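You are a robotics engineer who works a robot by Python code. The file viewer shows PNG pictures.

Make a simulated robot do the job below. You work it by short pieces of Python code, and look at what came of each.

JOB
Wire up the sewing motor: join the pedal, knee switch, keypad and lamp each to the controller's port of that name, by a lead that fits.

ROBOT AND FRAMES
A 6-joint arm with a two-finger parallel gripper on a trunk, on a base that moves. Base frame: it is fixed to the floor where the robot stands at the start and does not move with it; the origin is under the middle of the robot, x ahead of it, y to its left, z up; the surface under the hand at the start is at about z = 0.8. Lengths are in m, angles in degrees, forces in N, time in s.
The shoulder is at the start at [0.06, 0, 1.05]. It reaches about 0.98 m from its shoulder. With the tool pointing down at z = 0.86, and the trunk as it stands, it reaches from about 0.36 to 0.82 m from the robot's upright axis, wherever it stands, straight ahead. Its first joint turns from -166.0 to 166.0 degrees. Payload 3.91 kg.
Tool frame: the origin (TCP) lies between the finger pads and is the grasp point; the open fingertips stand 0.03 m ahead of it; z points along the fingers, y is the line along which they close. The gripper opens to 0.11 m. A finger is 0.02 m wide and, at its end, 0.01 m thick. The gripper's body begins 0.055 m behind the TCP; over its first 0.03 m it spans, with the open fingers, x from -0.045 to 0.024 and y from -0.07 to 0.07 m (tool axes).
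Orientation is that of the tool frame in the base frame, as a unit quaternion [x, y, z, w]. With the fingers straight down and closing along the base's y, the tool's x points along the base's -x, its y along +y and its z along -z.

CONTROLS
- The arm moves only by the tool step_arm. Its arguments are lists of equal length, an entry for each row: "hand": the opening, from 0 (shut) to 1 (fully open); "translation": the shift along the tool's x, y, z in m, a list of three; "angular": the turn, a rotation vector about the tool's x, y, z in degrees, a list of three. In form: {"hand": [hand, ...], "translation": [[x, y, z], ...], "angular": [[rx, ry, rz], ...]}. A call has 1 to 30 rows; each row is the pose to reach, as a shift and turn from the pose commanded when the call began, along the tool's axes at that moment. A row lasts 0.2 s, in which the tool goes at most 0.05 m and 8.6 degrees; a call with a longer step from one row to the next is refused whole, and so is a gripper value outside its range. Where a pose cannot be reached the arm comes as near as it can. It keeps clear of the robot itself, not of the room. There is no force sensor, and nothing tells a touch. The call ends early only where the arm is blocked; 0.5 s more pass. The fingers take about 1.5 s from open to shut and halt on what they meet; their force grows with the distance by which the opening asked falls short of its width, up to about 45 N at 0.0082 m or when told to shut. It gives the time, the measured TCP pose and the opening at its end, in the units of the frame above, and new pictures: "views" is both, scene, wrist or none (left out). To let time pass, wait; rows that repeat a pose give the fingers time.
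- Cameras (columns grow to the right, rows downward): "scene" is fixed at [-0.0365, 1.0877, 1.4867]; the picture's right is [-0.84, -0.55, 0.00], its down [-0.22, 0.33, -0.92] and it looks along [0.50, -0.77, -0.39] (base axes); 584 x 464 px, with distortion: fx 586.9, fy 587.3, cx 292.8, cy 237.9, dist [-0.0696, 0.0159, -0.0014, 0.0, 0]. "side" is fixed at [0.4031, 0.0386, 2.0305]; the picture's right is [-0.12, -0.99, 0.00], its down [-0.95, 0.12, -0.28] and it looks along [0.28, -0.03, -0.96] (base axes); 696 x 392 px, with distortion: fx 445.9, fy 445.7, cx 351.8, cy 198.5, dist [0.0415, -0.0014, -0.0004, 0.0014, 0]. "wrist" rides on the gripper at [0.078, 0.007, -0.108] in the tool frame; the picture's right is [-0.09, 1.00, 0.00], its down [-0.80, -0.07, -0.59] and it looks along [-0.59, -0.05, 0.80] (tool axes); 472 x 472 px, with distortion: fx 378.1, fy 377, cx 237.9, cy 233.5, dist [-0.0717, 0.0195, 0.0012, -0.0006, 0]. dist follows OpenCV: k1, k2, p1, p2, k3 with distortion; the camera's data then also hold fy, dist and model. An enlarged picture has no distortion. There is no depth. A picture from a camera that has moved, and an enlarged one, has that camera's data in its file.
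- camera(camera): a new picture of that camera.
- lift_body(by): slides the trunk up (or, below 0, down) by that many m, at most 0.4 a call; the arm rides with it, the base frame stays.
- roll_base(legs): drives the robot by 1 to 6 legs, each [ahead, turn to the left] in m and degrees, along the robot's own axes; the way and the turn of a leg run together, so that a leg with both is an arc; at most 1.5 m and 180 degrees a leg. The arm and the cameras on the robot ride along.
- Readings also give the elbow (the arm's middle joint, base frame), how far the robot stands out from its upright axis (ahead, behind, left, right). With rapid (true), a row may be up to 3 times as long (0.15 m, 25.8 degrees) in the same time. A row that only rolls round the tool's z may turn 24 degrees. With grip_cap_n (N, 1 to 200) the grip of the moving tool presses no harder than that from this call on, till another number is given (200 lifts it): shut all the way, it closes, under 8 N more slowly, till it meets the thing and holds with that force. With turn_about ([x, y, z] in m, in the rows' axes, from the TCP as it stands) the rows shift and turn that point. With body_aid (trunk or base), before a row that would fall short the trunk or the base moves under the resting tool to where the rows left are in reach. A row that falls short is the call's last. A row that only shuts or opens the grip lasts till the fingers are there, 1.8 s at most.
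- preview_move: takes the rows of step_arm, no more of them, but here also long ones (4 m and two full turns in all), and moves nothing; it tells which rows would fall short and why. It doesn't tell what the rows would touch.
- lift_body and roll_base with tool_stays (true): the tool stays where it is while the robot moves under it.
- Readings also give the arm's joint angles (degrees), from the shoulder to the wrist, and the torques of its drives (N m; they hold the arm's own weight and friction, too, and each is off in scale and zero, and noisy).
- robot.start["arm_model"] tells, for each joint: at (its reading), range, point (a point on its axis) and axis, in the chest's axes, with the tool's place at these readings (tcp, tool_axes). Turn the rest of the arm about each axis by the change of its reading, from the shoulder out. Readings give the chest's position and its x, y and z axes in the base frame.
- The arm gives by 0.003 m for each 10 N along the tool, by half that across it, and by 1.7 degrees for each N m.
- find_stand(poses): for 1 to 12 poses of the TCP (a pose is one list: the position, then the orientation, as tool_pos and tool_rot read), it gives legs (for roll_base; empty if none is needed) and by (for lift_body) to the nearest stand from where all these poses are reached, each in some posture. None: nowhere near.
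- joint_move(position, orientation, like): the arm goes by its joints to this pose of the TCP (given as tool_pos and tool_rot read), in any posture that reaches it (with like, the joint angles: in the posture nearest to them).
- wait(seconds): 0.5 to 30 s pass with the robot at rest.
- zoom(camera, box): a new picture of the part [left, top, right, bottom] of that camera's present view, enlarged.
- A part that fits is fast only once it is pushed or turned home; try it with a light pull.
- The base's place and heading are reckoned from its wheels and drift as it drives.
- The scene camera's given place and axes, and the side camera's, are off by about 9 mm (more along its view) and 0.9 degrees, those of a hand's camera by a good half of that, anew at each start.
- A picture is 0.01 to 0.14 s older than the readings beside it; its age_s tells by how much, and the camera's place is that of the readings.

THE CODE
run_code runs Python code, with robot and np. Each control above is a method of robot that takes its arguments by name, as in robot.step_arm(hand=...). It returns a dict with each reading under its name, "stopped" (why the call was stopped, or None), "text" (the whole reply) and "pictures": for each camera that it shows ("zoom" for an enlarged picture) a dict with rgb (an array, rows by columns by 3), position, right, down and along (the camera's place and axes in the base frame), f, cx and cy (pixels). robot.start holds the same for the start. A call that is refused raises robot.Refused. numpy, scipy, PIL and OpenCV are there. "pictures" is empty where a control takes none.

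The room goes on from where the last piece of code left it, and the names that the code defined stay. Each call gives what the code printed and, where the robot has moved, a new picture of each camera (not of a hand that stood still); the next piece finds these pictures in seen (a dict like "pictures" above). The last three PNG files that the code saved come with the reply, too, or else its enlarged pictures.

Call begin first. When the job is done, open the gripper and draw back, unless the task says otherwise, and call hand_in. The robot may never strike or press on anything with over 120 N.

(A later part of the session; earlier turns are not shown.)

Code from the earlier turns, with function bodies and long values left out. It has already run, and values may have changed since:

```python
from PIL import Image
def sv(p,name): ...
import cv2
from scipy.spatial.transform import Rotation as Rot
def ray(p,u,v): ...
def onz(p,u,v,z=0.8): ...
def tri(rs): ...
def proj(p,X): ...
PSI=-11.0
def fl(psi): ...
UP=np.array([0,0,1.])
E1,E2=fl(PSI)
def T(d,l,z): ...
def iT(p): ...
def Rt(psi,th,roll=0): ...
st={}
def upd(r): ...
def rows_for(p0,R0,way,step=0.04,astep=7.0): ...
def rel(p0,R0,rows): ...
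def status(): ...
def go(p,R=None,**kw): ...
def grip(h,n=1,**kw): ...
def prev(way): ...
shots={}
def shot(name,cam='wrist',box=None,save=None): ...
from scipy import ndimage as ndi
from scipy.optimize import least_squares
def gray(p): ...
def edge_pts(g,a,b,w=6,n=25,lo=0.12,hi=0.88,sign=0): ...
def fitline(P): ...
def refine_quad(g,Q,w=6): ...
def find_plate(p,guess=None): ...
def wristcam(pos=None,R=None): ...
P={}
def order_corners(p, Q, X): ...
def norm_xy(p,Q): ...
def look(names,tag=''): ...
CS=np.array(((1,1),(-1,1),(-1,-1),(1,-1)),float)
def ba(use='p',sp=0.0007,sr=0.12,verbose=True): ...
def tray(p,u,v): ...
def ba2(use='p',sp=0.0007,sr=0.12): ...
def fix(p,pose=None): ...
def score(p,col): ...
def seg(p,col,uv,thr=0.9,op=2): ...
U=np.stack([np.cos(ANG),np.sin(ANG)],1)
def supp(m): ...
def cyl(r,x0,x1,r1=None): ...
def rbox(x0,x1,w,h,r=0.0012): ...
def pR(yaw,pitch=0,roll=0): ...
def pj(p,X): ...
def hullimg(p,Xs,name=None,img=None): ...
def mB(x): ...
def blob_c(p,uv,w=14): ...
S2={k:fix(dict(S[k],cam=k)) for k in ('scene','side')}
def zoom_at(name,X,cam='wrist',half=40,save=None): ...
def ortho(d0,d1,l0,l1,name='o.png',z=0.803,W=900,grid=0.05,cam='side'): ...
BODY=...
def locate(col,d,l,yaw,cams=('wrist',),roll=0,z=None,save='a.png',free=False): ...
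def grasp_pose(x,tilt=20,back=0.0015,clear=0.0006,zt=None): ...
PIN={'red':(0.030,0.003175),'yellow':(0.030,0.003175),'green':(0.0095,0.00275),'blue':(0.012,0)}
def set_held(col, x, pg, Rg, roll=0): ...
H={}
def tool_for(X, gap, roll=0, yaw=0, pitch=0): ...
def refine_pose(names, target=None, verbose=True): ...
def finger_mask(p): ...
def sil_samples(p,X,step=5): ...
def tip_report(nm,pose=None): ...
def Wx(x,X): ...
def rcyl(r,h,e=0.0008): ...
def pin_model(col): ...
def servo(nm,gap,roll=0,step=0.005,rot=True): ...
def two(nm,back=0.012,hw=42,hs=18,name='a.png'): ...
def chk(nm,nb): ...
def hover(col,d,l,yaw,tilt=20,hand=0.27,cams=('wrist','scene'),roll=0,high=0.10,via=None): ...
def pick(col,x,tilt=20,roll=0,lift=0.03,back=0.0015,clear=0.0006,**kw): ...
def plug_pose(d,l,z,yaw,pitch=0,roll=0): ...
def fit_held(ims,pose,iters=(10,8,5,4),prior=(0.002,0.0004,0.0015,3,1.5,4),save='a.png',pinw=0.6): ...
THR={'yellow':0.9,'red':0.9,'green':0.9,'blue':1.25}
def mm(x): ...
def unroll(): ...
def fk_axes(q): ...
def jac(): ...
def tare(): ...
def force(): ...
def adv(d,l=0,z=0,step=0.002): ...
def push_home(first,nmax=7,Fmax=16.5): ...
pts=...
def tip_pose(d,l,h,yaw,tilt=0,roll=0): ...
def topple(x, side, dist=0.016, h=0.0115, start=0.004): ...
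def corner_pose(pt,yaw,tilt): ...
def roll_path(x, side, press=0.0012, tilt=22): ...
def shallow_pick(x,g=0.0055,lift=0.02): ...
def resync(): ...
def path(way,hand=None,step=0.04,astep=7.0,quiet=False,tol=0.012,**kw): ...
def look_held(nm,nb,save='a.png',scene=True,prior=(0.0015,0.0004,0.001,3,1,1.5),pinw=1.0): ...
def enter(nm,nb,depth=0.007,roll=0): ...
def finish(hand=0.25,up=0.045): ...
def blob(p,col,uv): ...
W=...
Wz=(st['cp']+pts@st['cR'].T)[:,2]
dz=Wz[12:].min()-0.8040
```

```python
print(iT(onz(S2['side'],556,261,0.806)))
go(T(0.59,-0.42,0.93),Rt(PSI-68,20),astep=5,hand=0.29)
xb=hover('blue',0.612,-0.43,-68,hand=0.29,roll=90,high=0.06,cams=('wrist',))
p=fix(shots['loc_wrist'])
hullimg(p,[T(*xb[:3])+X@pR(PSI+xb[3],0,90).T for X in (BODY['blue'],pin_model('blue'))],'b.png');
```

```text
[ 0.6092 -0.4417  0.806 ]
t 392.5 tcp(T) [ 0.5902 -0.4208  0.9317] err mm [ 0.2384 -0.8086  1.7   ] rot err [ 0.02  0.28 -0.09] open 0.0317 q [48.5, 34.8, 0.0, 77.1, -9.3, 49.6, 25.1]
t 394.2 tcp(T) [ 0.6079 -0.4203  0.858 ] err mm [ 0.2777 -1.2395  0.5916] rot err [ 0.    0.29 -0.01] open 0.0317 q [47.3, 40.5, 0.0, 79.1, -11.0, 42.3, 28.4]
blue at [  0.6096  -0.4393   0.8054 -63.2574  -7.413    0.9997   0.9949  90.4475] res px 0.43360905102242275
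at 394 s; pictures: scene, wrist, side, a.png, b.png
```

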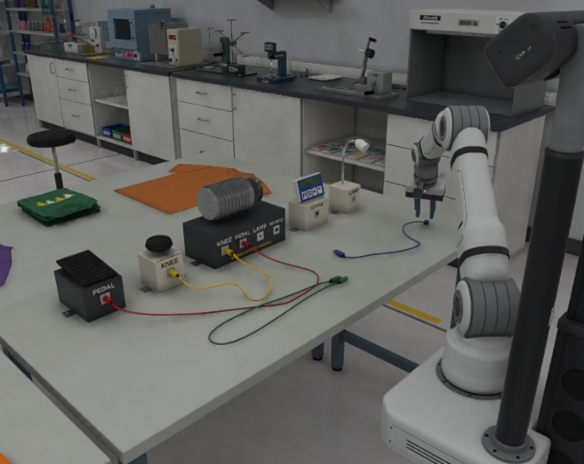

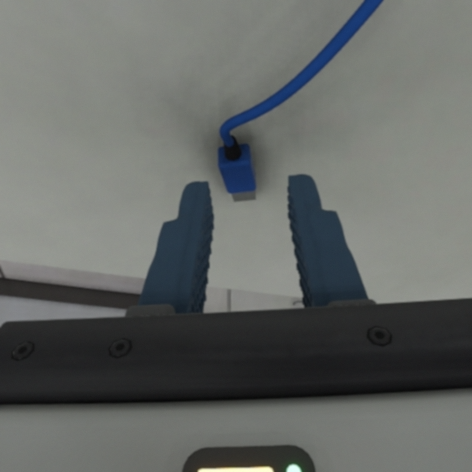

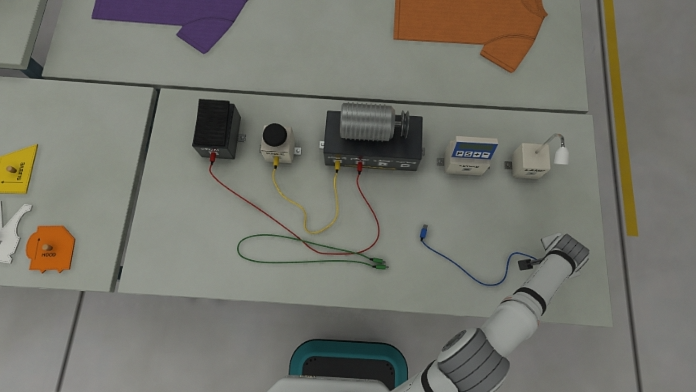

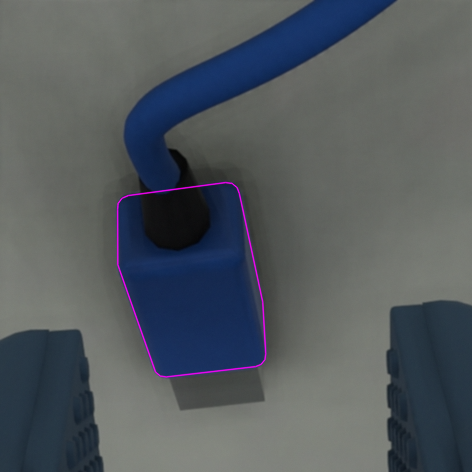

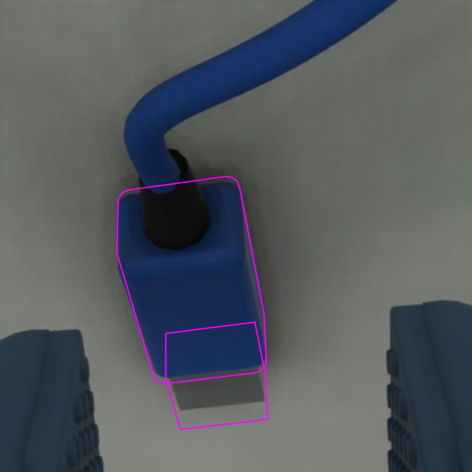

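```python
go(T(0.604,-0.428,0.868),Rt(PSI-63,12))
def locate2(col,d,l,z,yaw,pitch=0,roll=0,cams=('wrist','scene'),save='a.png',sz=0.002):
    X=T(d,l,z); ps=[]; boot=cyl(0.0036,-0.0125,-0.023,0.0028)
    for c in cams:
        p=zoom_at('loc_'+c,X,c,{'wrist':55,'scene':25,'side':30}[c]); m=seg(p,col,pj(p,X)[0],thr=THR[col],op=4)
        hm=np.zeros(m.shape,np.uint8); cv2.fillConvexPoly(hm,cv2.convexHull(pj(p,X+BODY[col]@pR(PSI+yaw,pitch,roll).T).astype(np.int32)),1)
        m&=ndi.distance_transform_edt(hm==0)<30
        ps.append((p,supp(m)))
    def m(x,B=None): return T(*x[:3])+(BODY[col] if B is None else B)@pR(PSI+x[3],x[4],x[5]).T
    def rs(x):
        b=np.concatenate([(pj(p,m(x))@U.T).max(0)-h for p,h in ps])/2
        return np.r_[np.sign(b)*np.sqrt(np.log1p(b*b)),(x[2]-z)/sz,(x[4]-pitch)/4,(x[5]-roll)/5]
    def rs0(x): return np.r_[np.concatenate([(pj(p,m(x))@U.T).max(0)-h for p,h in ps])/4,(x[2]-z)/sz,(x[4]-pitch)/4,(x[5]-roll)/5]
    x=least_squares(rs0,[d,l,z,yaw,pitch,roll],x_scale=[1e-3]*3+[1]*3,loss='soft_l1').x
    s=least_squares(rs,x,x_scale=[1e-3]*3+[1]*3)
    print(col,'at',s.x,'res',np.abs(s.fun[:-3]).mean().round(2))
    ims=[hullimg(p,[m(s.x),m(s.x,pin_model(col))]) for p,h in ps]; Hh=max(i.shape[0] for i in ims)
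    if save: Image.fromarray(np.hstack([np.pad(i,((0,Hh-i.shape[0]),(0,0),(0,0))) for i in ims])).save(save)
    return s.x
xb=locate2('blue',0.609,-0.438,0.8075,-63,-8,90)
```

```text
t 395.0 tcp(T) [ 0.6049 -0.4294  0.8683] err mm [ 0.9403 -1.3605  0.3   ] rot err [-0.12 -0.11  0.2 ] open 0.0317 q [49.3, 43.6, 0.0, 70.3, -3.6, 54.4, 16.0]
blue at [  0.6101  -0.4378   0.8068 -63.1879 -10.7778  90.1575] res 0.71
at 395 s; pictures: scene, wrist, side, a.png
```

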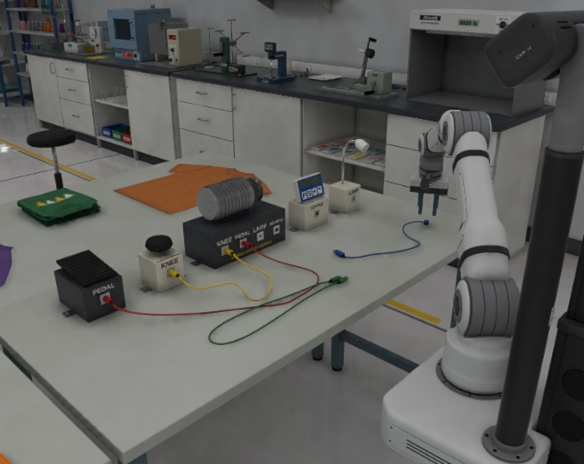

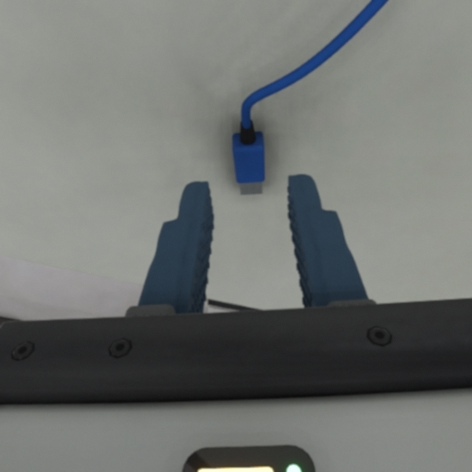

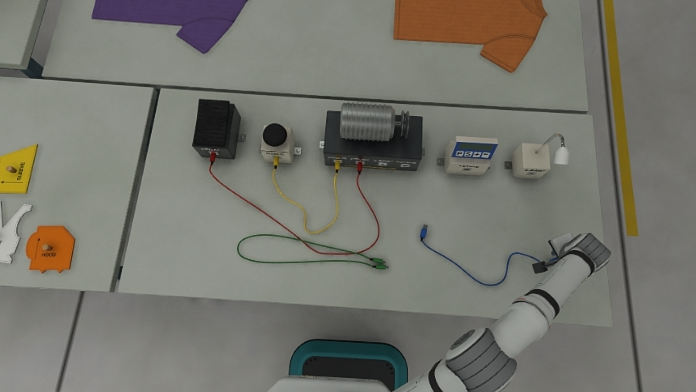

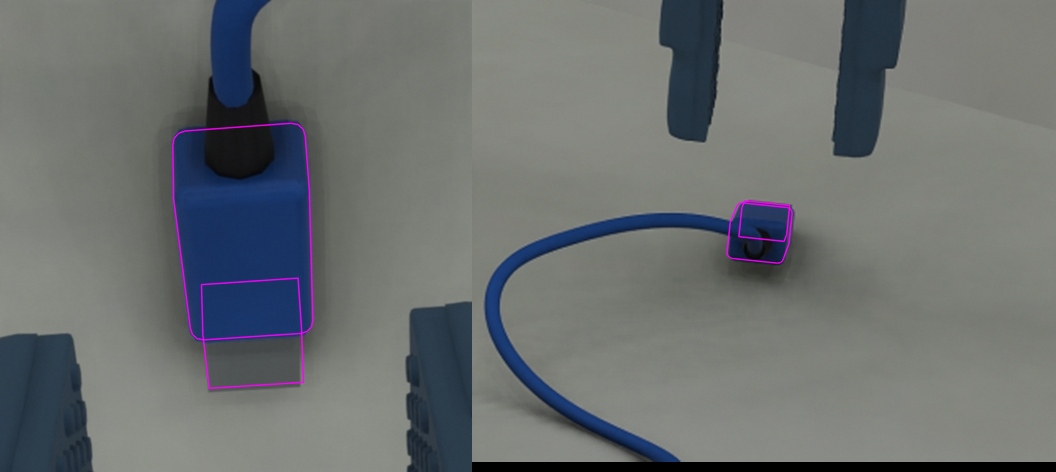

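```python
PIN['blue']=(0.0127,0)
def pin_model(col):
    if col=='blue':
        L=PIN[col][0]; w,h,c=0.004,0.006,0.0015
        return np.array([[0.0125+x,y*(w-k),z*(h-k)] for x,k in ((0,0),(L-c,0),(L,c)) for y in (-1,1) for z in (-1,1)])
    L,r=PIN[col]; return np.r_[cyl(r,0.0125,0.0125+L-0.0024),cyl(r*0.7,0.0125+L-0.0009,0.0125+L-0.0008),cyl(r*0.3,0.0125+L-0.0001,0.0125+L)]
def pick2(col,x,rel_tilt=20,roll=0,lift=0.04,back=0.0015,clear=0.0006):
    p_,R_=grasp_pose(x,rel_tilt+x[4],back,clear)
    go(p_+0.014*UP,R_,quiet=True); go(p_,R_,step=0.004); grip(0.0)
    set_held(col,x,p_,R_,roll); print(H['c'])
    if lift: go(p_+lift*UP,R_,step=0.01)
xb[4]=-9.5; xb[2]=0.8075
pick2('blue',xb,rel_tilt=20.5,roll=90)
assert st['r']['opening']>0.0135
path([plug_pose(0.66,-0.38,0.865,-45,0,90),plug_pose(0.72,-0.28,0.87,-18,0,90),plug_pose(0.76,-0.195,0.855,0,0,90)],step=0.015,astep=4)
go(*tool_for(P['Y'],0.025,90),step=0.01)
zoom_at('t',T(0.68,-0.17,0.83),'scene',70,save='b.png')
look_held('Y',[],prior=(0.0015,0.0004,0.0015,1.5,1,3))
```

```text
t 396.6 tcp(T) [ 0.608  -0.4325  0.8329] err mm [ 1.1509 -1.2068  0.7003] rot err [-0.09  0.28 -0.09] open 0.0317 q [49.3, 46.9, 0.0, 69.9, -3.9, 52.6, 16.8]
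t 397.6 tcp(T) [ 0.6081 -0.4325  0.8327] err mm [ 1.2491 -1.1877  0.5003] rot err [-0.09  0.28 -0.09] open 0.0139 q [49.3, 46.9, 0.0, 69.8, -3.9, 52.6, 16.9]
[-0.0024  0.      0.0256]
t 398.8 tcp(T) [ 0.6077 -0.4306  0.8734] err mm [0.8674 0.7755 1.2003] rot err [-0.09  0.28 -0.09] open 0.0136 q [49.3, 44.5, 0.0, 67.6, -3.7, 57.2, 16.5]
t 403.5 tcp(T) [ 0.7489 -0.1946  0.8789] err mm [0.0887 0.4194 0.7314] rot err [-0.18  0.02 -0.23] open 0.0136 q [30.0, 35.9, 0.0, 84.0, 14.3, 42.8, -38.1]
t 404.8 tcp(T) [ 0.7844 -0.1896  0.8689] err mm [0.8983 0.4591 0.4066] rot err [-0.14 -0.08  0.14] open 0.0136 q [28.2, 40.5, 0.0, 77.3, 13.3, 44.5, -35.7]
pose from [] true-cmd mm [0.45 0.23 0.2 ] rot [-0.12 -0.1   0.14] res None
held shift mm [-3.41  0.97 -0.24] roll,pitch,yaw [ 0.28 -0.54  1.2 ] n 60 80 med res pin 0.47 body 2.23 1.59
tip - port mm (d,l,z) [-27.93   0.74   1.76] yaw,pitch,roll [ 0.68  1.29 90.14]
at 405 s; pictures: scene, wrist, side, b.png, a.png
```

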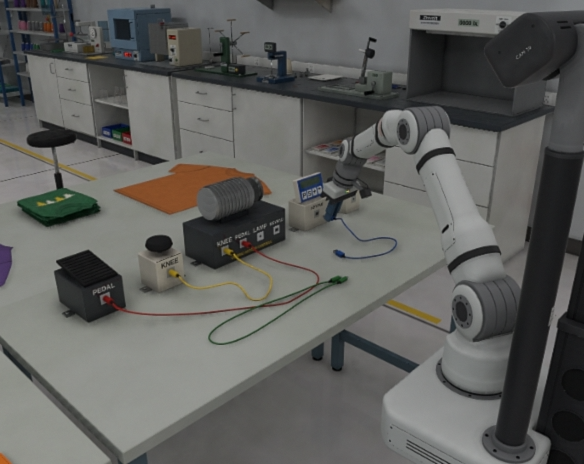

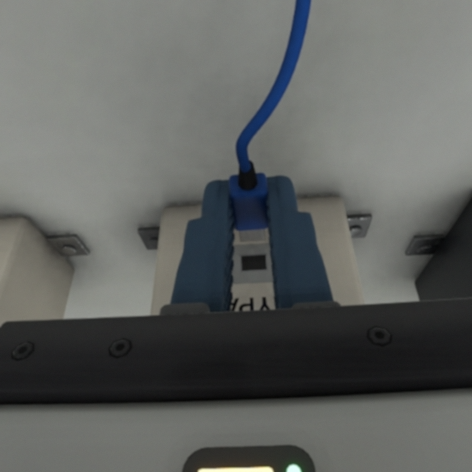

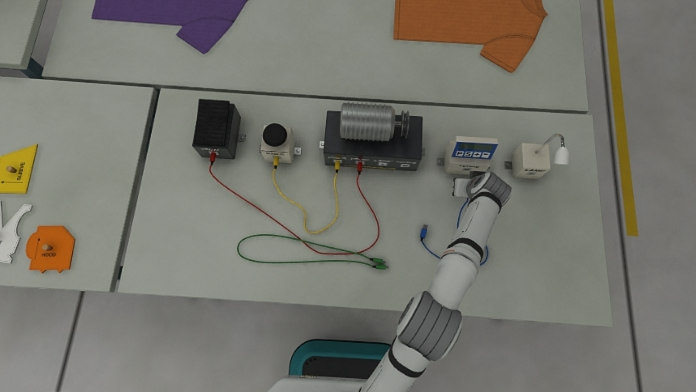

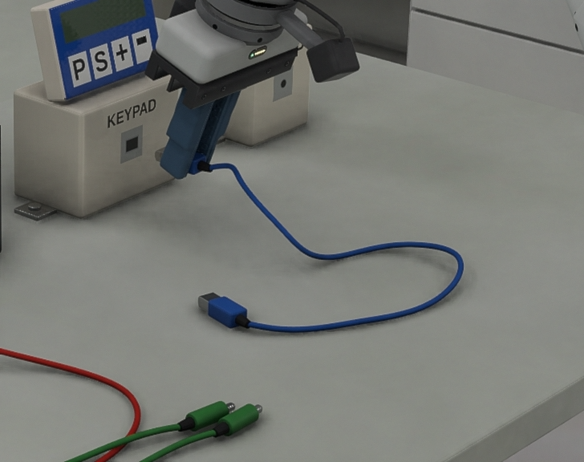

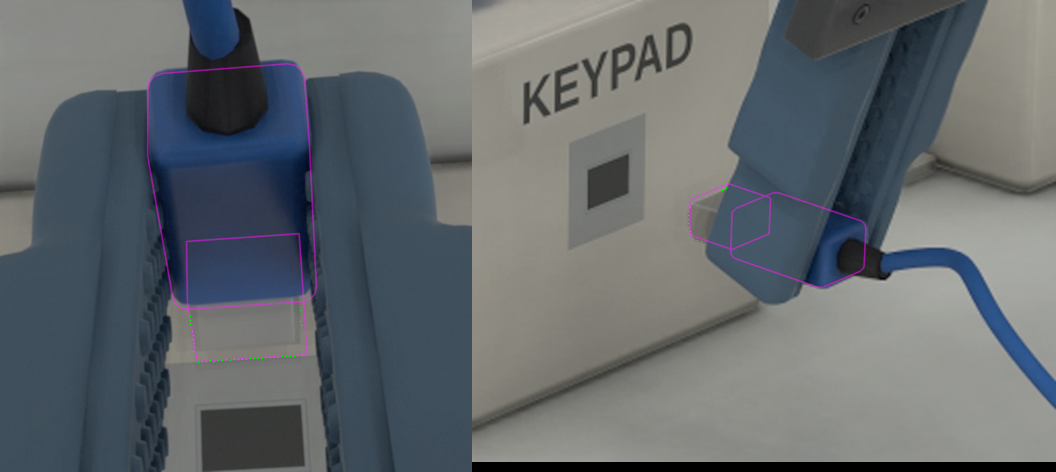

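```python
def enh(p,lo=None,hi=None,box=None,s=1):
    a=np.asarray(p['rgb'],float)
    if box: a=a[box[1]:box[3],box[0]:box[2]]
    lo=np.percentile(a,2) if lo is None else lo; hi=np.percentile(a,99.5) if hi is None else hi
    a=(255*np.clip((a-lo)/(hi-lo),0,1)).astype(np.uint8)
    return cv2.resize(a,None,fx=s,fy=s,interpolation=cv2.INTER_CUBIC)
Image.fromarray(enh(shots['iw'],60,130,box=(140,250,340,470),s=3)).save('a.png')
Image.fromarray(enh(shots['is'],20,130,box=(180,150,440,320),s=3)).save('b.png')
p=zoom_at('rp',P['Y'],half=42); print(find_plate(p,pj(p,P['Y'])[0]),pj(p,P['Y'])); sv(p,'c.png')
```

```text
{'Q': None, 'c': array([348.5592, 282.6382]), 'x': array([348.5592, 282.6382]), 'e': 9, 'A': np.int64(152)} [[235.1647 235.5472]]
at 405 s; pictures: a.png, b.png, c.png
```

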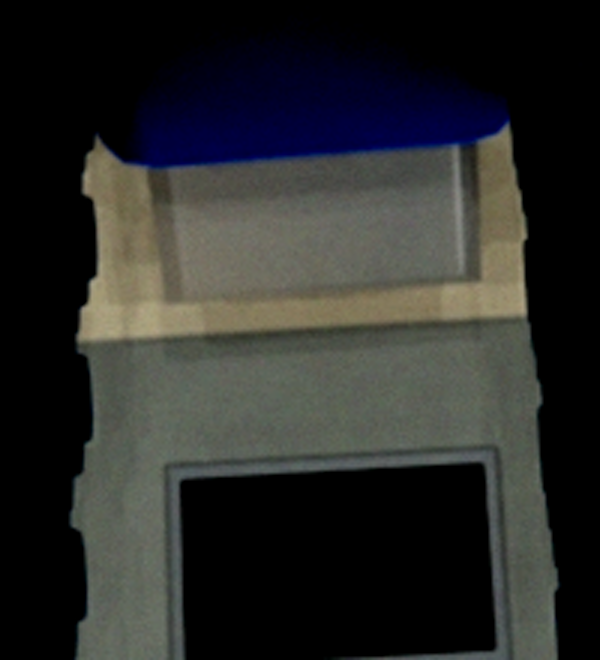

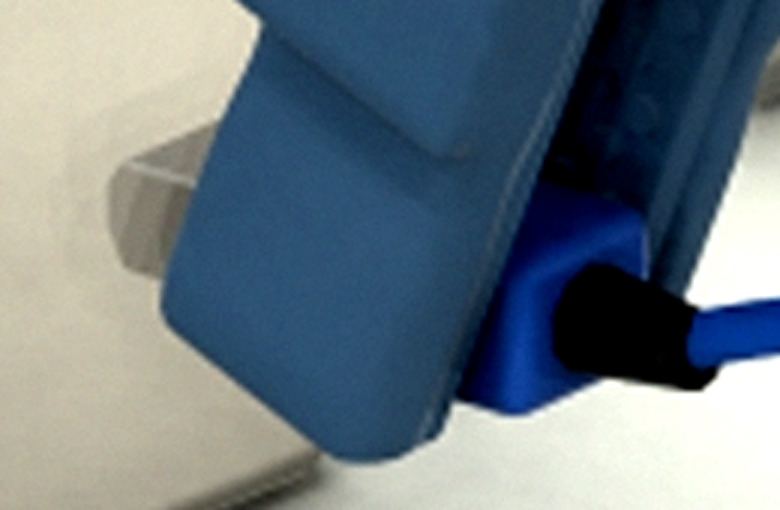

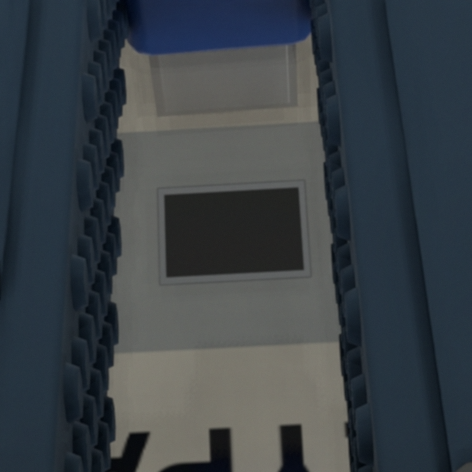

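```python
# hole size from the earlier full view
f=find_plate(shots['Yz']); pz=fix(shots['Yz']); Qp=order_corners(pz,f['Q'],P['Y'])
Hm=cv2.getPerspectiveTransform(Qp.astype(np.float32),(12*CS).astype(np.float32))
Qh,e=refine_quad(gray(pz),np.array([[147,222],[256,215],[259,281],[149,287.]]),3)
print(cv2.perspectiveTransform(Qh[None].astype(np.float32),Hm)[0],e)
def hole_quad(p,nm):
    g=ndi.gaussian_filter(gray(p),1); c=pj(p,P[nm])[0]; u,v=int(c[0]),int(c[1])
    lo=np.median(g[v-8:v+8,u-8:u+8]); lab,n=ndi.label(ndi.binary_opening(g<lo+22,iterations=2)); m=lab==lab[v,u]
    cs=cv2.findContours(m.astype(np.uint8),cv2.RETR_EXTERNAL,cv2.CHAIN_APPROX_NONE)[0][0]; hull=cv2.convexHull(cs)
    Q=cv2.approxPolyDP(hull,0.04*cv2.arcLength(hull,True),True)[:,0].astype(float)
    assert len(Q)==4
    Q,e=refine_quad(gray(p),Q,3); return order_corners(p,Q,P[nm]),e
def refine_rect(nm,nb=()):
    p=zoom_at('rp',P[nm],half=42); Q,e=hole_quad(p,nm)
    ob=[(p,P[nm]-0.0003*E1+0.0065*CS[:,:1]*E2+0.0045*CS[:,1:]*UP,Q,1.0)]
    for n2 in nb:
        q=zoom_at('rp2',P[n2],half=42); f=find_plate(q,pj(q,P[n2])[0])
        if f and f['Q'] is not None and np.linalg.norm(f['c']-pj(q,P[n2])[0])<45: ob.append((q,P[n2]+0.012*(CS[:,:1]*E2+CS[:,1:]*UP),order_corners(q,f['Q'],P[n2]),0.5))
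    p0=(st['p']+st['cp'])/2; R0=st['R']
    def pose(x): return p0+x[:3],Rot.from_rotvec(x[3:]).as_matrix()@R0
    s=least_squares(lambda x:np.concatenate([((pj(fix(p,pose(x)),W)-Q)/w).ravel() for p,W,Q,w in ob]+[x[:3]/0.0007,x[3:]/np.radians(0.12)]),np.zeros(6),x_scale=1e-3)
    st['tp'],st['tR']=pose(s.x); print('rect pose n',len(ob),'true-cmd',(1000*iT(st['tp']-st['cp'])).round(2),'res',s.fun[:8].round(1))
    return st['tp'],st['tR']
pose=refine_rect('Y')
def fit_manual(ims,pose,marks,c0,R0,save='a.png',prior=(0.002,0.0004,0.002,1.0,1.0,3)):
    tp,tR=pose; col=H['col']
    def W(x,X): return tp+(c0+R0@x[:3]+np.atleast_2d(X)@(R0@pR(x[5],x[4],x[3])).T)@tR.T
    boot=cyl(0.0036,-0.0125,-0.023,0.0028); pre=[]
    for p in ims:
        sc_=score(p,col); hm=np.zeros(sc_.shape,np.uint8); cv2.fillConvexPoly(hm,cv2.convexHull(pj(p,W(np.zeros(6),BODY[col])).astype(np.int32)),1)
        m=ndi.binary_opening((sc_>THR[col])&(ndi.distance_transform_edt(hm==0)<16),iterations=2); lab,n=ndi.label(m)
        m=np.isin(lab,[i for i in range(1,n+1) if (hm[lab==i]>0).mean()>0.6 and (lab==i).sum()>60]); pre.append(supp(m))
    def rs(x):
        b=np.concatenate([(pj(p,W(x,BODY[col]))@U.T).max(0)-h for p,h in zip(ims,pre)])/1.5
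        b=np.sign(b)*np.sqrt(np.log1p(b*b))*0.6
        m=np.concatenate([(pj(ims[i],W(x,X))[0]-uv)/0.7 for i,X,uv in marks])
        return np.r_[b,m,x[0]/prior[0],x[1]/prior[2],x[2]/prior[1],x[3]/prior[3],x[4]/prior[4],x[5]/prior[5]]
    s=least_squares(rs,np.zeros(6),x_scale=[1e-3]*3+[1]*3); x=s.x
    print('shift',(1000*x[:3]).round(2),x[3:].round(2),'marks res px',(0.7*s.fun[60*len(ims):-6]).round(1))
    out=[(255*((0.5*hullimg(p,[W(x,BODY[col]),W(x,pin_model(col))])+0.5*np.asarray(p['rgb']))/255)**0.7).astype(np.uint8)[:462] for p in ims]
    Image.fromarray(np.hstack(out)).save(save)
    return c0+R0@x[:3],R0@pR(x[5],x[4],x[3])
# plug frame at roll 90: +y is up, +z is to the right
xs=0.0125+0.0112
marks=[(0,[xs,0.004,0.006],(194.7,350.7)),(0,[xs,0.004,-0.006],(299.7,343.3)),(1,[xs,0.004,-0.006],(223,204)),(1,[xs,-0.004,-0.006],(221.7,238.3))]
R0=Rt(0,20.5).T@pR(0,0,90)
c,Rh=fit_manual([fix(shots['iw'],pose),fix(shots['is'])],pose,marks,np.array([0.0,0,0.025]),R0)
H['c'],H['R']=c,Rh; print(c); tip_report('Y');
```

```text
[[-6.3939 -4.6206]
 [ 6.5136 -4.6214]
 [ 6.5227  4.3426]
 [-6.3933  4.3385]] 0.030548070031006833
rect pose n 1 true-cmd [0.21 0.69 1.06] res [ 1.3 -0.1 -0.2  0.8 -1.2  0.2  0.2 -0.8]
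shift [-1.39  1.08 -0.09] [-1.15  0.41 -1.79] marks res px [-2.5 -0.2  1.8 -1.2 -2.5 -1.8 -0.3 -0. ]
[0.0009 0.0001 0.0235]
tip - port mm (d,l,z) [-28.59   0.62   1.17] yaw,pitch,roll [-0.25 -1.67 88.67]
at 405 s; pictures: a.png
```

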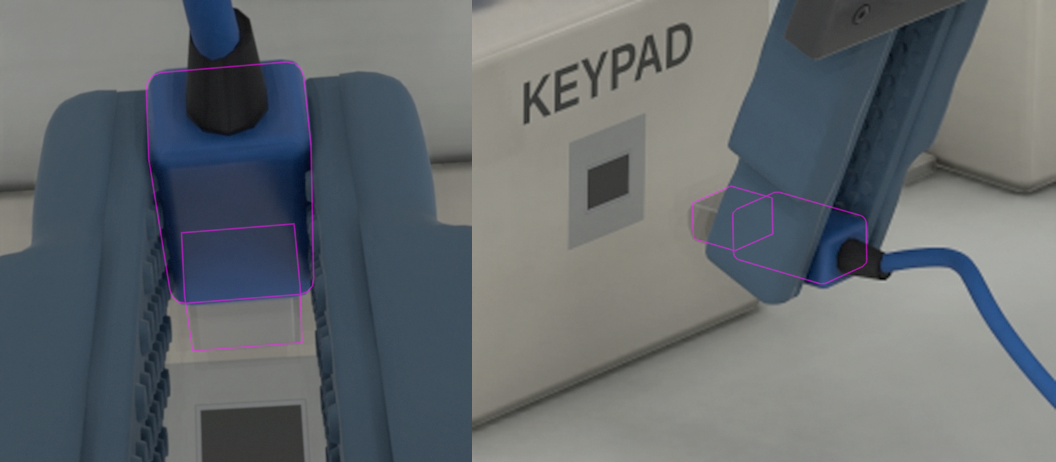

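```python
servo('Y',0.016,90); refine_rect('Y'); tip_report('Y')
servo('Y',0.003,90,rot=False); tare(); pw,ps=two('Y',back=0.006,hw=36,hs=14)
Image.fromarray(np.hstack([enh(pw,30,135)[:462],enh(ps,20,135)])).save('a.png')
```

```text
t 405.7 tcp(T) [ 0.7964 -0.1923  0.8665] err mm [ 0.9935 -0.9152  0.1465] rot err [ 0.23  0.16 -0.06] open 0.0136 q [28.4, 42.1, 0.0, 75.1, 16.1, 44.9, -37.3]
rect pose n 1 true-cmd [-0.07  0.11  0.53] res [ 1.4 -0.4 -0.1  1.1 -1.2  0.2 -0.  -0.9]
tip - port mm (d,l,z) [-16.41  -0.56  -0.71] yaw,pitch,roll [-0.18 -0.32 90.31]
t 406.8 tcp(T) [ 0.8102 -0.191   0.8677] err mm [ 1.3991 -0.2138  0.6346] rot err [ 0.23  0.16 -0.06] open 0.0136 q [27.9, 43.9, 0.0, 71.6, 15.4, 46.4, -35.9]
at 407 s; pictures: scene, wrist, side, a.png
```

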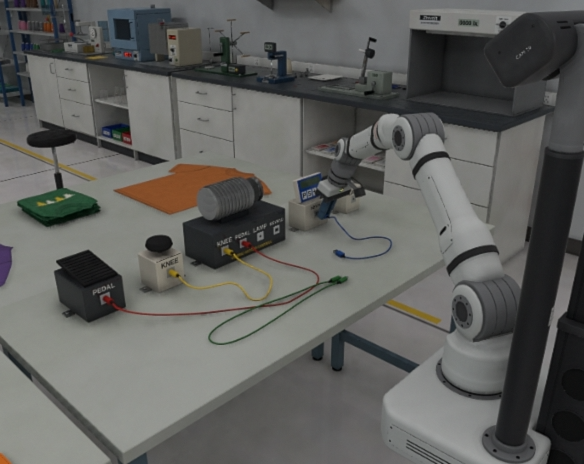

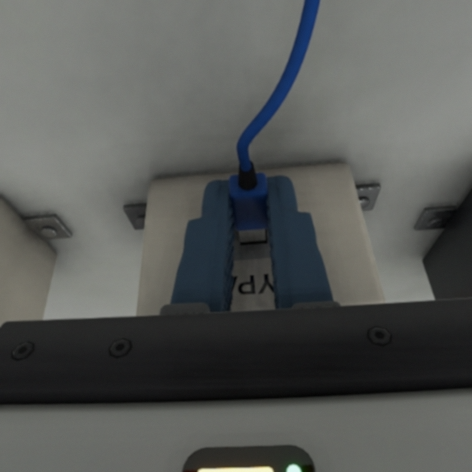

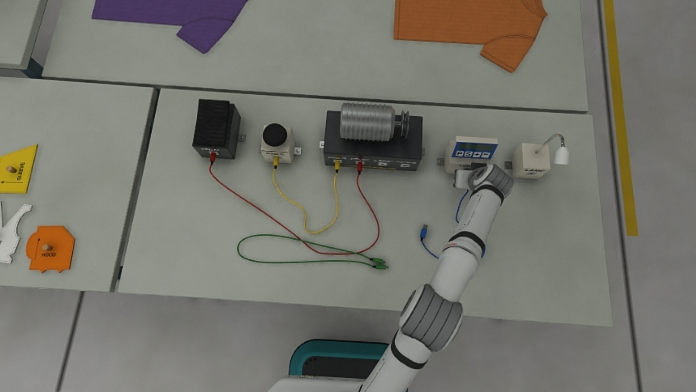

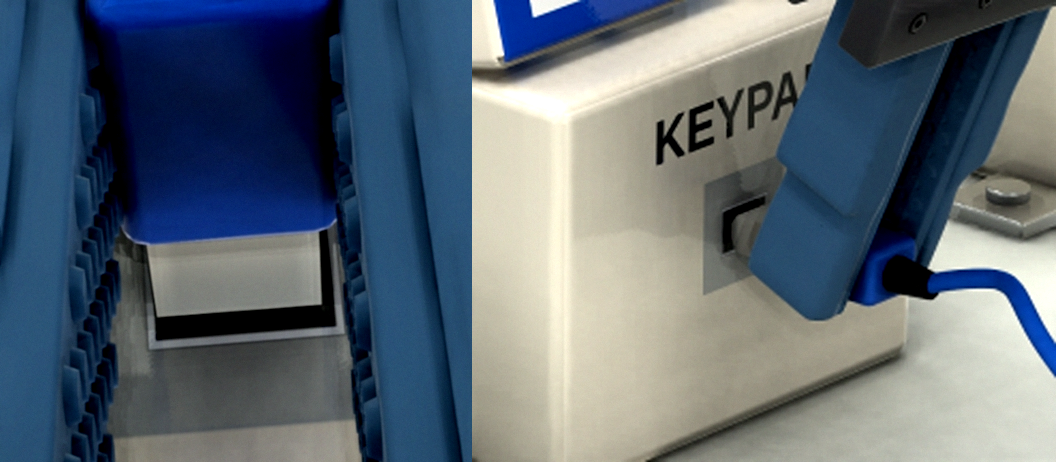

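```python
adv(0.003,0.0002,-0.0001,step=0.0015); adv(0.003,step=0.0015)
pw,ps=two('Y',back=0.006,hw=36,hs=14)
Image.fromarray(np.hstack([enh(pw,30,135)[:462],enh(ps,20,135)])).save('a.png')
```

```text
adv 3.0 -> tip depth -0.7 lag [-0.8 -0.6 -1.2] F [ 0.   0.  -0.5] open 0.0136
adv 3.0 -> tip depth 2.6 lag [-0.5 -0.2 -0.3] F [ 2.   0.2 -0.4] open 0.0136
at 408 s; pictures: scene, wrist, side, a.png
```

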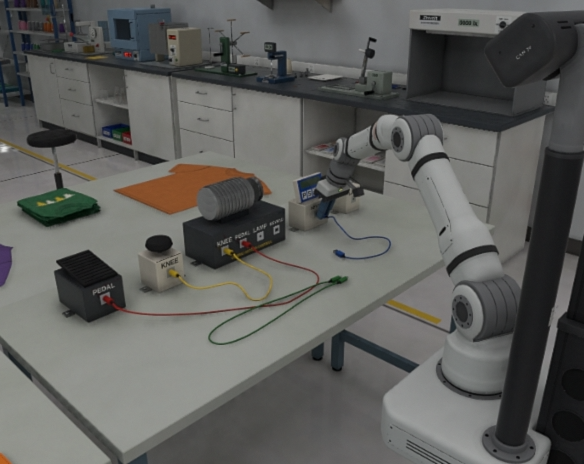

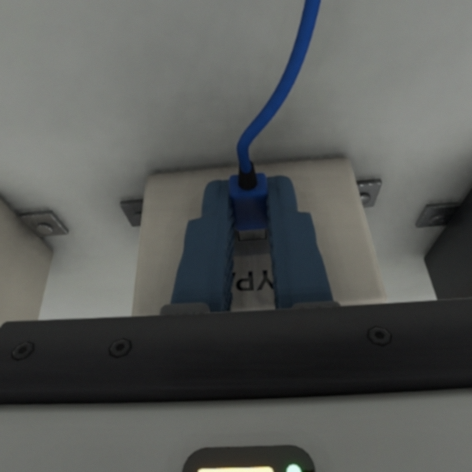

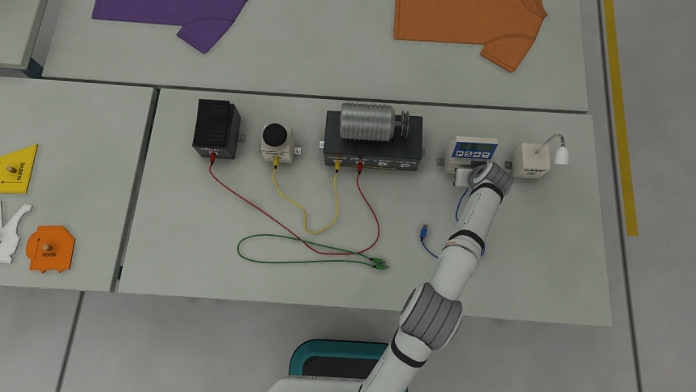

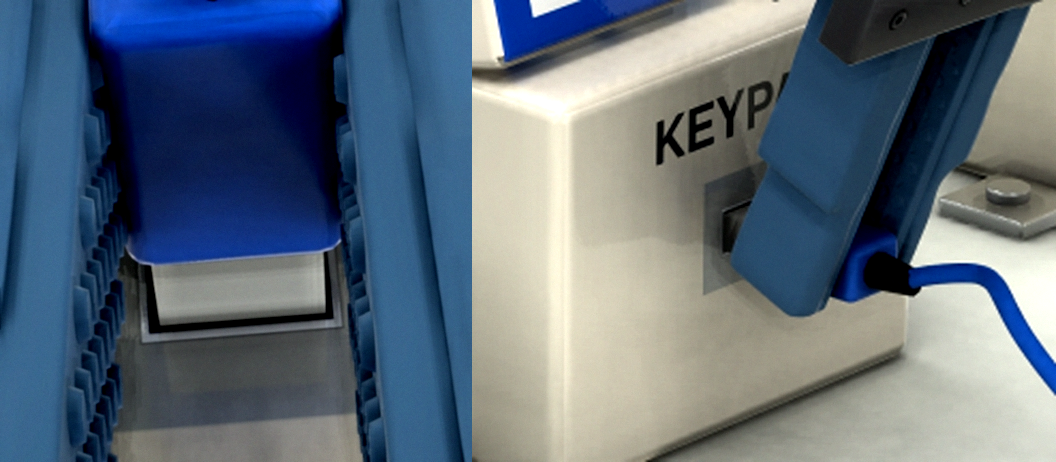

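```python
push_home([0.003,0.003,0.002],nmax=7)
pw,ps=two('Y',back=0.006,hw=42,hs=14)
Image.fromarray(np.hstack([enh(pw,10,135)[:462],enh(ps,10,135)])).save('a.png')
```

```text
adv 3.0 -> tip depth 5.3 lag [-0.7 -0.1  1.1] F [ 2.4 -0.  -1.1] open 0.0136
adv 3.0 -> tip depth 7.7 lag [-1.3  0.3  1. ] F [ 6.7 -0.9 -0.2] open 0.0136
adv 2.0 -> tip depth 7.7 lag [-3.1  0.1  0.9] F [ 9.2 -1.2 -0. ] open 0.0136
adv 1.5 -> tip depth 8.3 lag [-4.  -1.3  0.9] F [11.9 -0.7 -1.3] open 0.0136
adv 1.5 -> tip depth 10.9 lag [-3.  -0.5  1.2] F [ 9.3 -1.1 -0.3] open 0.0136
adv 1.5 -> tip depth 12.4 lag [-2.9 -0.4  0.2] F [ 9.3 -0.7 -0.8] open 0.0136
adv 1.5 -> tip depth 12.8 lag [-4.1 -0.5  0.3] F [12.  -0.7 -1.1] open 0.0136
adv 1.5 -> tip depth 12.7 lag [-5.5 -0.5  0.4] F [16.5 -1.1 -2.2] open 0.0136
adv 1.5 -> tip depth 12.8 lag [-6.9 -0.5  0.4] F [19.9 -1.5 -1.5] open 0.0136
at 412 s; pictures: scene, wrist, side, a.png
```

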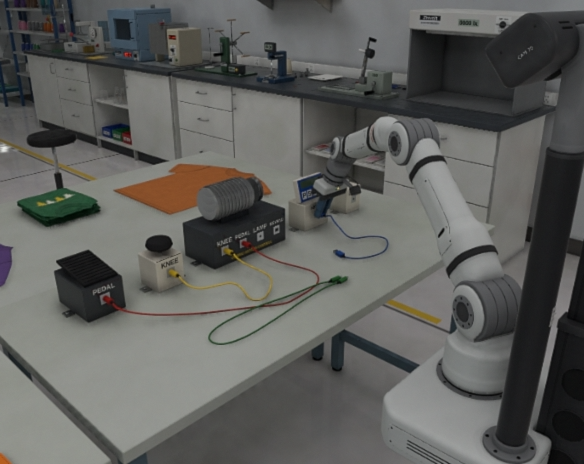

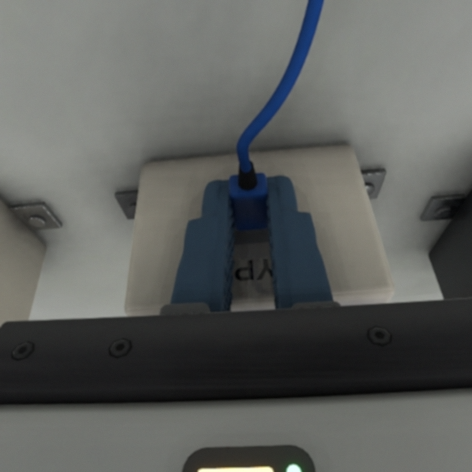

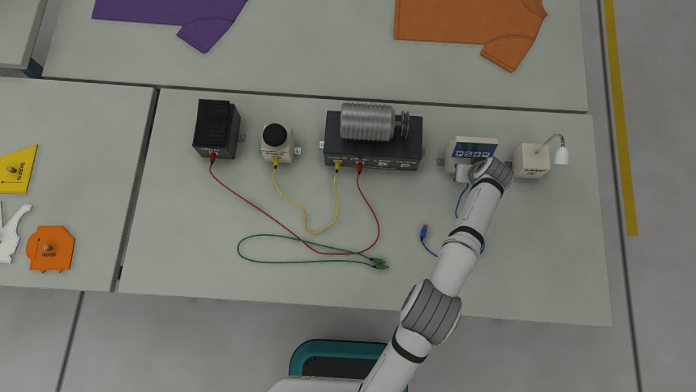

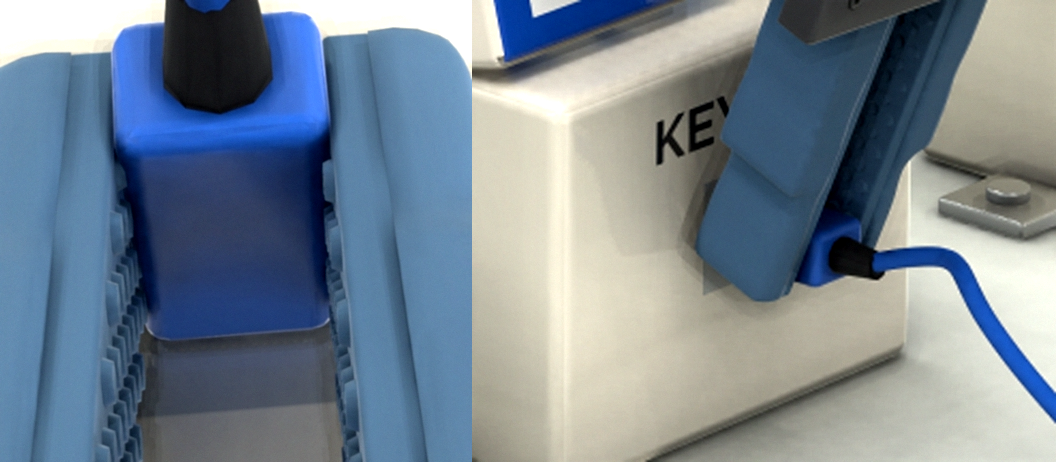

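```python
adv(-0.0062,step=0.003)
grip(0.22)
go(st['cp']-0.0045*E1+0.001*UP,step=0.002)
p0=zoom_at('before',P['Y']-0.012*E1,'scene',14)
grip(0.0); tare(); H['c']=H['c']+st['cR'].T@(0.0045*E1-0.001*UP)
adv(0.002); adv(0.002); adv(0.0015)
finish(hand=0.27)
p1=zoom_at('after',P['Y']-0.012*E1,'scene',14); pw=zoom_at('t',P['Y']-0.012*E1,'wrist',50)
Image.fromarray(np.hstack([enh(pw,10,135)[:462],enh(p1,10,135)])).save('a.png'); Image.fromarray(enh(p0,10,135)).save('b.png')
```

```text
adv -6.2 -> tip depth 12.9 lag [-0.9 -0.5  0.2] F [ 5.7  0.3 -0.3] open 0.0136
t 413.4 tcp(T) [ 0.8247 -0.1886  0.8684] err mm [-0.8947  1.9985  1.4346] rot err [-0.09  0.55 -0.  ] open 0.0233 q [27.0, 46.0, 0.0, 67.5, 14.1, 48.2, -34.1]
t 414.4 tcp(T) [ 0.8218 -0.1912  0.8676] err mm [ 0.6494 -0.6135 -0.3654] rot err [-0.26  0.2   0.08] open 0.0236 q [27.2, 45.4, 0.0, 68.7, 14.4, 47.4, -34.6]
t 415.1 tcp(T) [ 0.8216 -0.191   0.8679] err mm [ 0.5131 -0.4363 -0.0654] rot err [-0.24  0.2  -0.03] open 0.0137 q [27.3, 45.4, 0.0, 68.7, 14.4, 47.3, -34.6]
adv 2.0 -> tip depth 14.5 lag [-1.4 -0.4  0. ] F [ 6.6 -0.  -1.2] open 0.0137
adv 2.0 -> tip depth 14.4 lag [-3.4 -0.4  0.1] F [10.3 -0.2 -1.2] open 0.0137
adv 1.5 -> tip depth 14.4 lag [-4.8 -0.5  0.1] F [14.  -1.  -1.2] open 0.0137
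adv -6.1 -> tip depth 14.4 lag [ 1.  -0.5 -0.2] F [-1.4  1.5 -0.5] open 0.0137
adv 6.5 -> tip depth 14.5 lag [-5.  -0.6  0.3] F [16.1 -1.9 -1.1] open 0.0137
adv -4.9 -> tip depth 14.5 lag [-0.3 -0.5  0. ] F [ 4.7 -1.1 -0.8] open 0.0137
t 419.1 tcp(T) [ 0.8227 -0.1907  0.8679] err mm [ 0.6824 -0.1282 -0.0654] rot err [-0.37 -0.01 -0.05] open 0.0296 q [27.2, 45.5, 0.0, 68.4, 14.5, 47.3, -34.5]
at 420 s; pictures: scene, wrist, side, a.png, b.png
```

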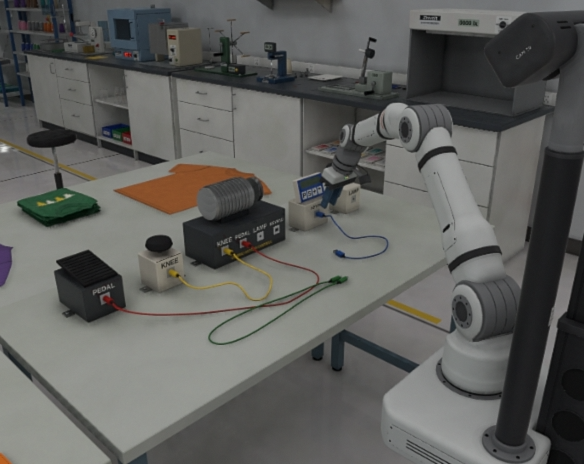

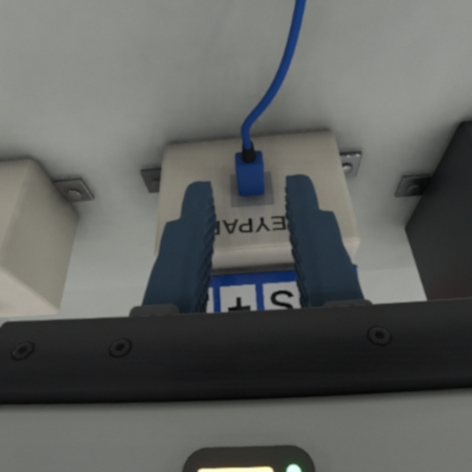

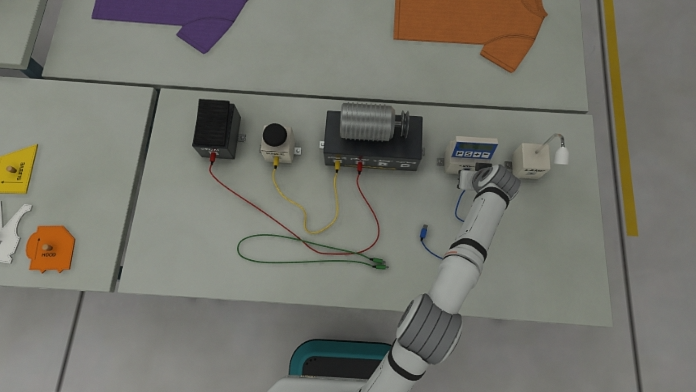

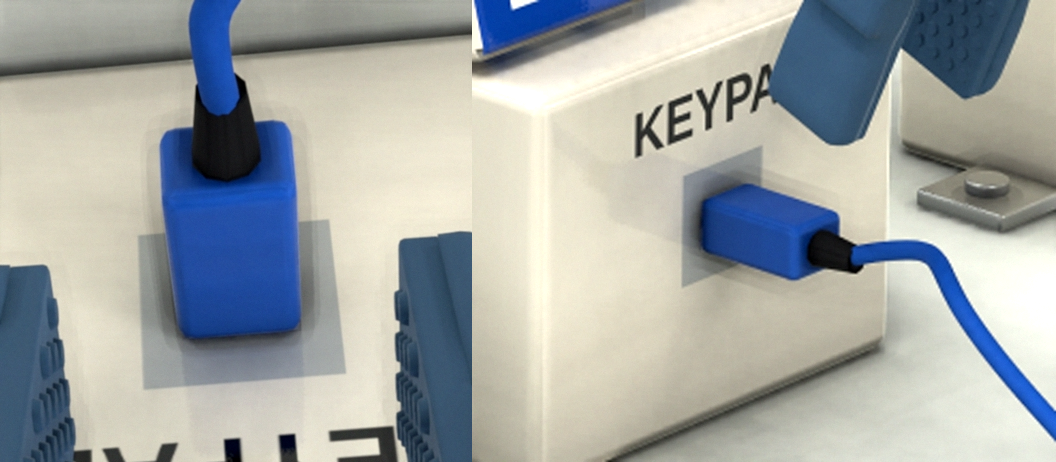

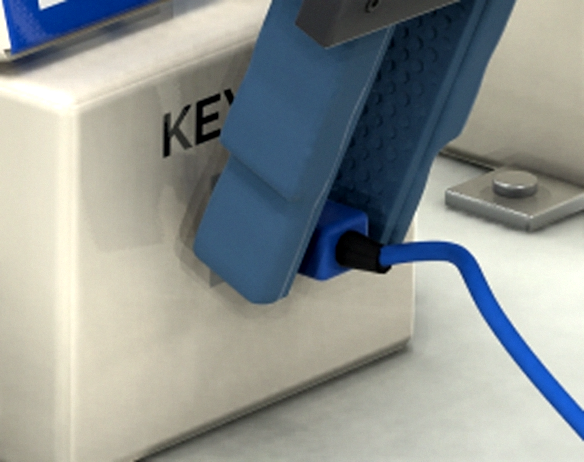

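```python
go(T(0.72,-0.14,0.94),Rt(PSI-10,20),quiet=True)
p_,R_=grasp_pose([0.66,-0.075,0,-15],20)
go(p_+0.07*UP,R_,hand=0.29,quiet=True); go(p_+0.028*UP,R_)
xa=locate2('blue',0.66,-0.075,0.806,-15,0,90)
```

```text
t 423.8 tcp(T) [ 0.6498 -0.0734  0.8591] err mm [ 1.1956 -1.3971 -1.3084] rot err [-0.22  0.08  0.03] open 0.0315 q [20.7, 19.5, 0.0, 115.1, 3.7, 25.6, -8.0]
blue at [  0.6619  -0.0788   0.8053 -14.7979  -0.9386  89.674 ] res 0.67
at 424 s; pictures: scene, wrist, side, a.png
```

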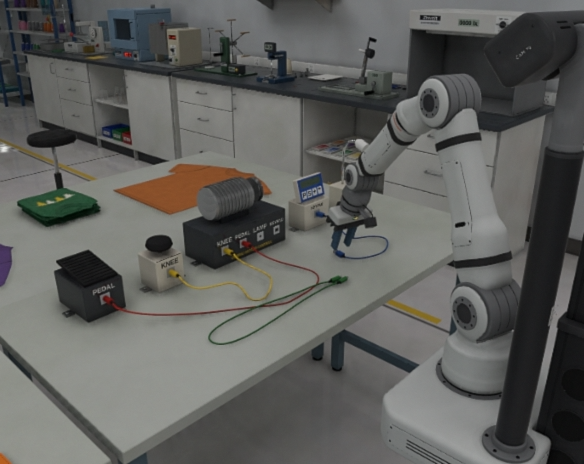

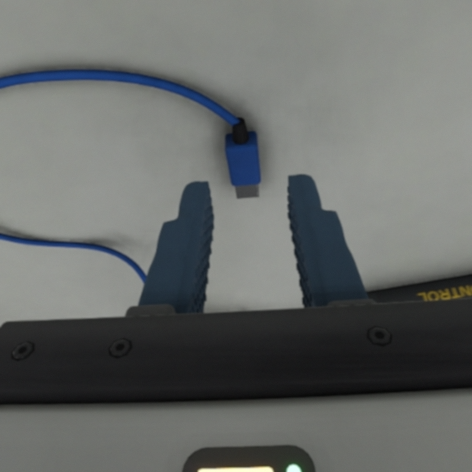

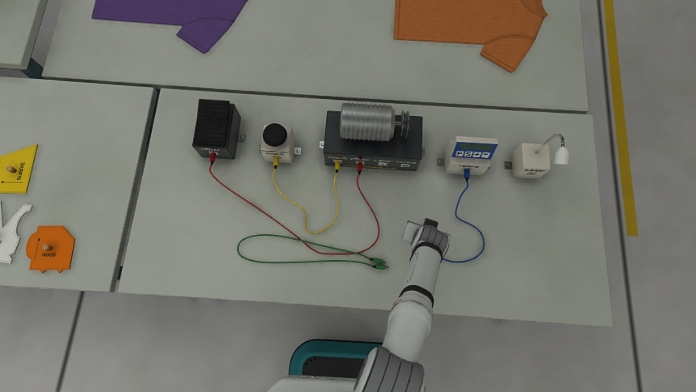

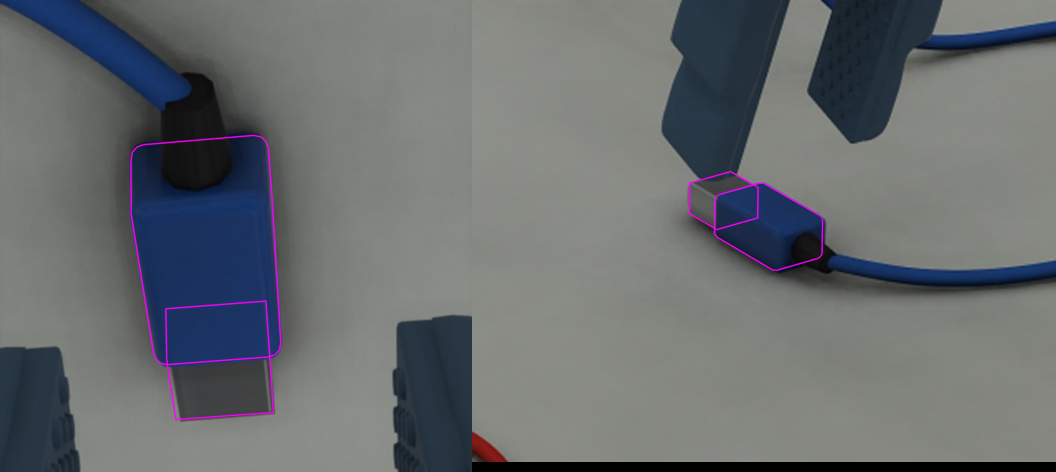

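```python
xa[4]=0; xa[2]=0.8059
pick2('blue',xa,rel_tilt=20,roll=90,back=0.002,clear=0.0009)
assert st['r']['opening']>0.0130
path([plug_pose(0.72,-0.04,0.86,-5,0,90),plug_pose(0.765,-0.016,0.852,0,0,90)],step=0.015,astep=4)
go(*tool_for(P['cY'],0.03,90),step=0.01)
pose=refine_rect('cY',['cL'])
cen=pose[0]+pose[1]@(H['c']+H['R'][:,0]*0.004)
zoom_at('iw',cen,'wrist',50); zoom_at('is',cen,'scene',18)
c,Rh,xx=fit_held([fix(shots['iw'],pose),fix(shots['is'])],pose,prior=(0.0015,0.001,0.0004,1,1.5,1),pinw=1.0)
Image.fromarray(np.hstack([enh(shots['iw'],10,135)[:462],enh(shots['is'],10,135)])).save('b.png')
print(H['c'],c)
```

```text
t 425.5 tcp(T) [ 0.6512 -0.075   0.8334] err mm [1.1659 0.6297 0.6916] rot err [-0.11  0.06 -0.15] open 0.0315 q [21.0, 22.4, 0.0, 116.0, 4.6, 21.8, -9.1]
t 426.3 tcp(T) [ 0.6514 -0.075   0.8332] err mm [1.3622 0.6678 0.4916] rot err [-0.11  0.06 -0.15] open 0.0136 q [20.9, 22.4, 0.0, 115.9, 4.6, 21.8, -9.1]
[-0.0024  0.      0.0294]
t 427.5 tcp(T) [ 0.6507 -0.0761  0.8737] err mm [ 0.6695 -0.4855  0.9916] rot err [-0.11  0.06 -0.15] open 0.0136 q [20.9, 18.6, 0.0, 113.9, 3.7, 27.6, -8.1]
t 429.8 tcp(T) [ 0.7535 -0.0166  0.8793] err mm [ 0.7775 -0.6277  0.4916] rot err [-0.13 -0.12 -0.21] open 0.0136 q [13.2, 28.3, 0.0, 97.1, 7.1, 35.3, -17.4]
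t 430.9 tcp(T) [ 0.7788 -0.0168  0.8717] err mm [ 1.3892 -0.8094 -0.4332] rot err [-0.11 -0.13 -0.32] open 0.0136 q [12.7, 31.7, 0.0, 92.3, 6.6, 36.6, -16.5]
rect pose n 2 true-cmd [-0.33  0.44  0.94] res [ 1.1 -0.2 -0.   1.7 -0.5  0.1  0.1 -0.5]
held shift mm [-1.29  0.92 -0.14] roll,pitch,yaw [ 0.08 -0.06 -0.45] n 73 76 med res pin 0.95 body 1.12 -0.11
[-0.0024  0.      0.0294] [-0.0015  0.0001  0.0281]
at 431 s; pictures: scene, wrist, side, a.png, b.png
```

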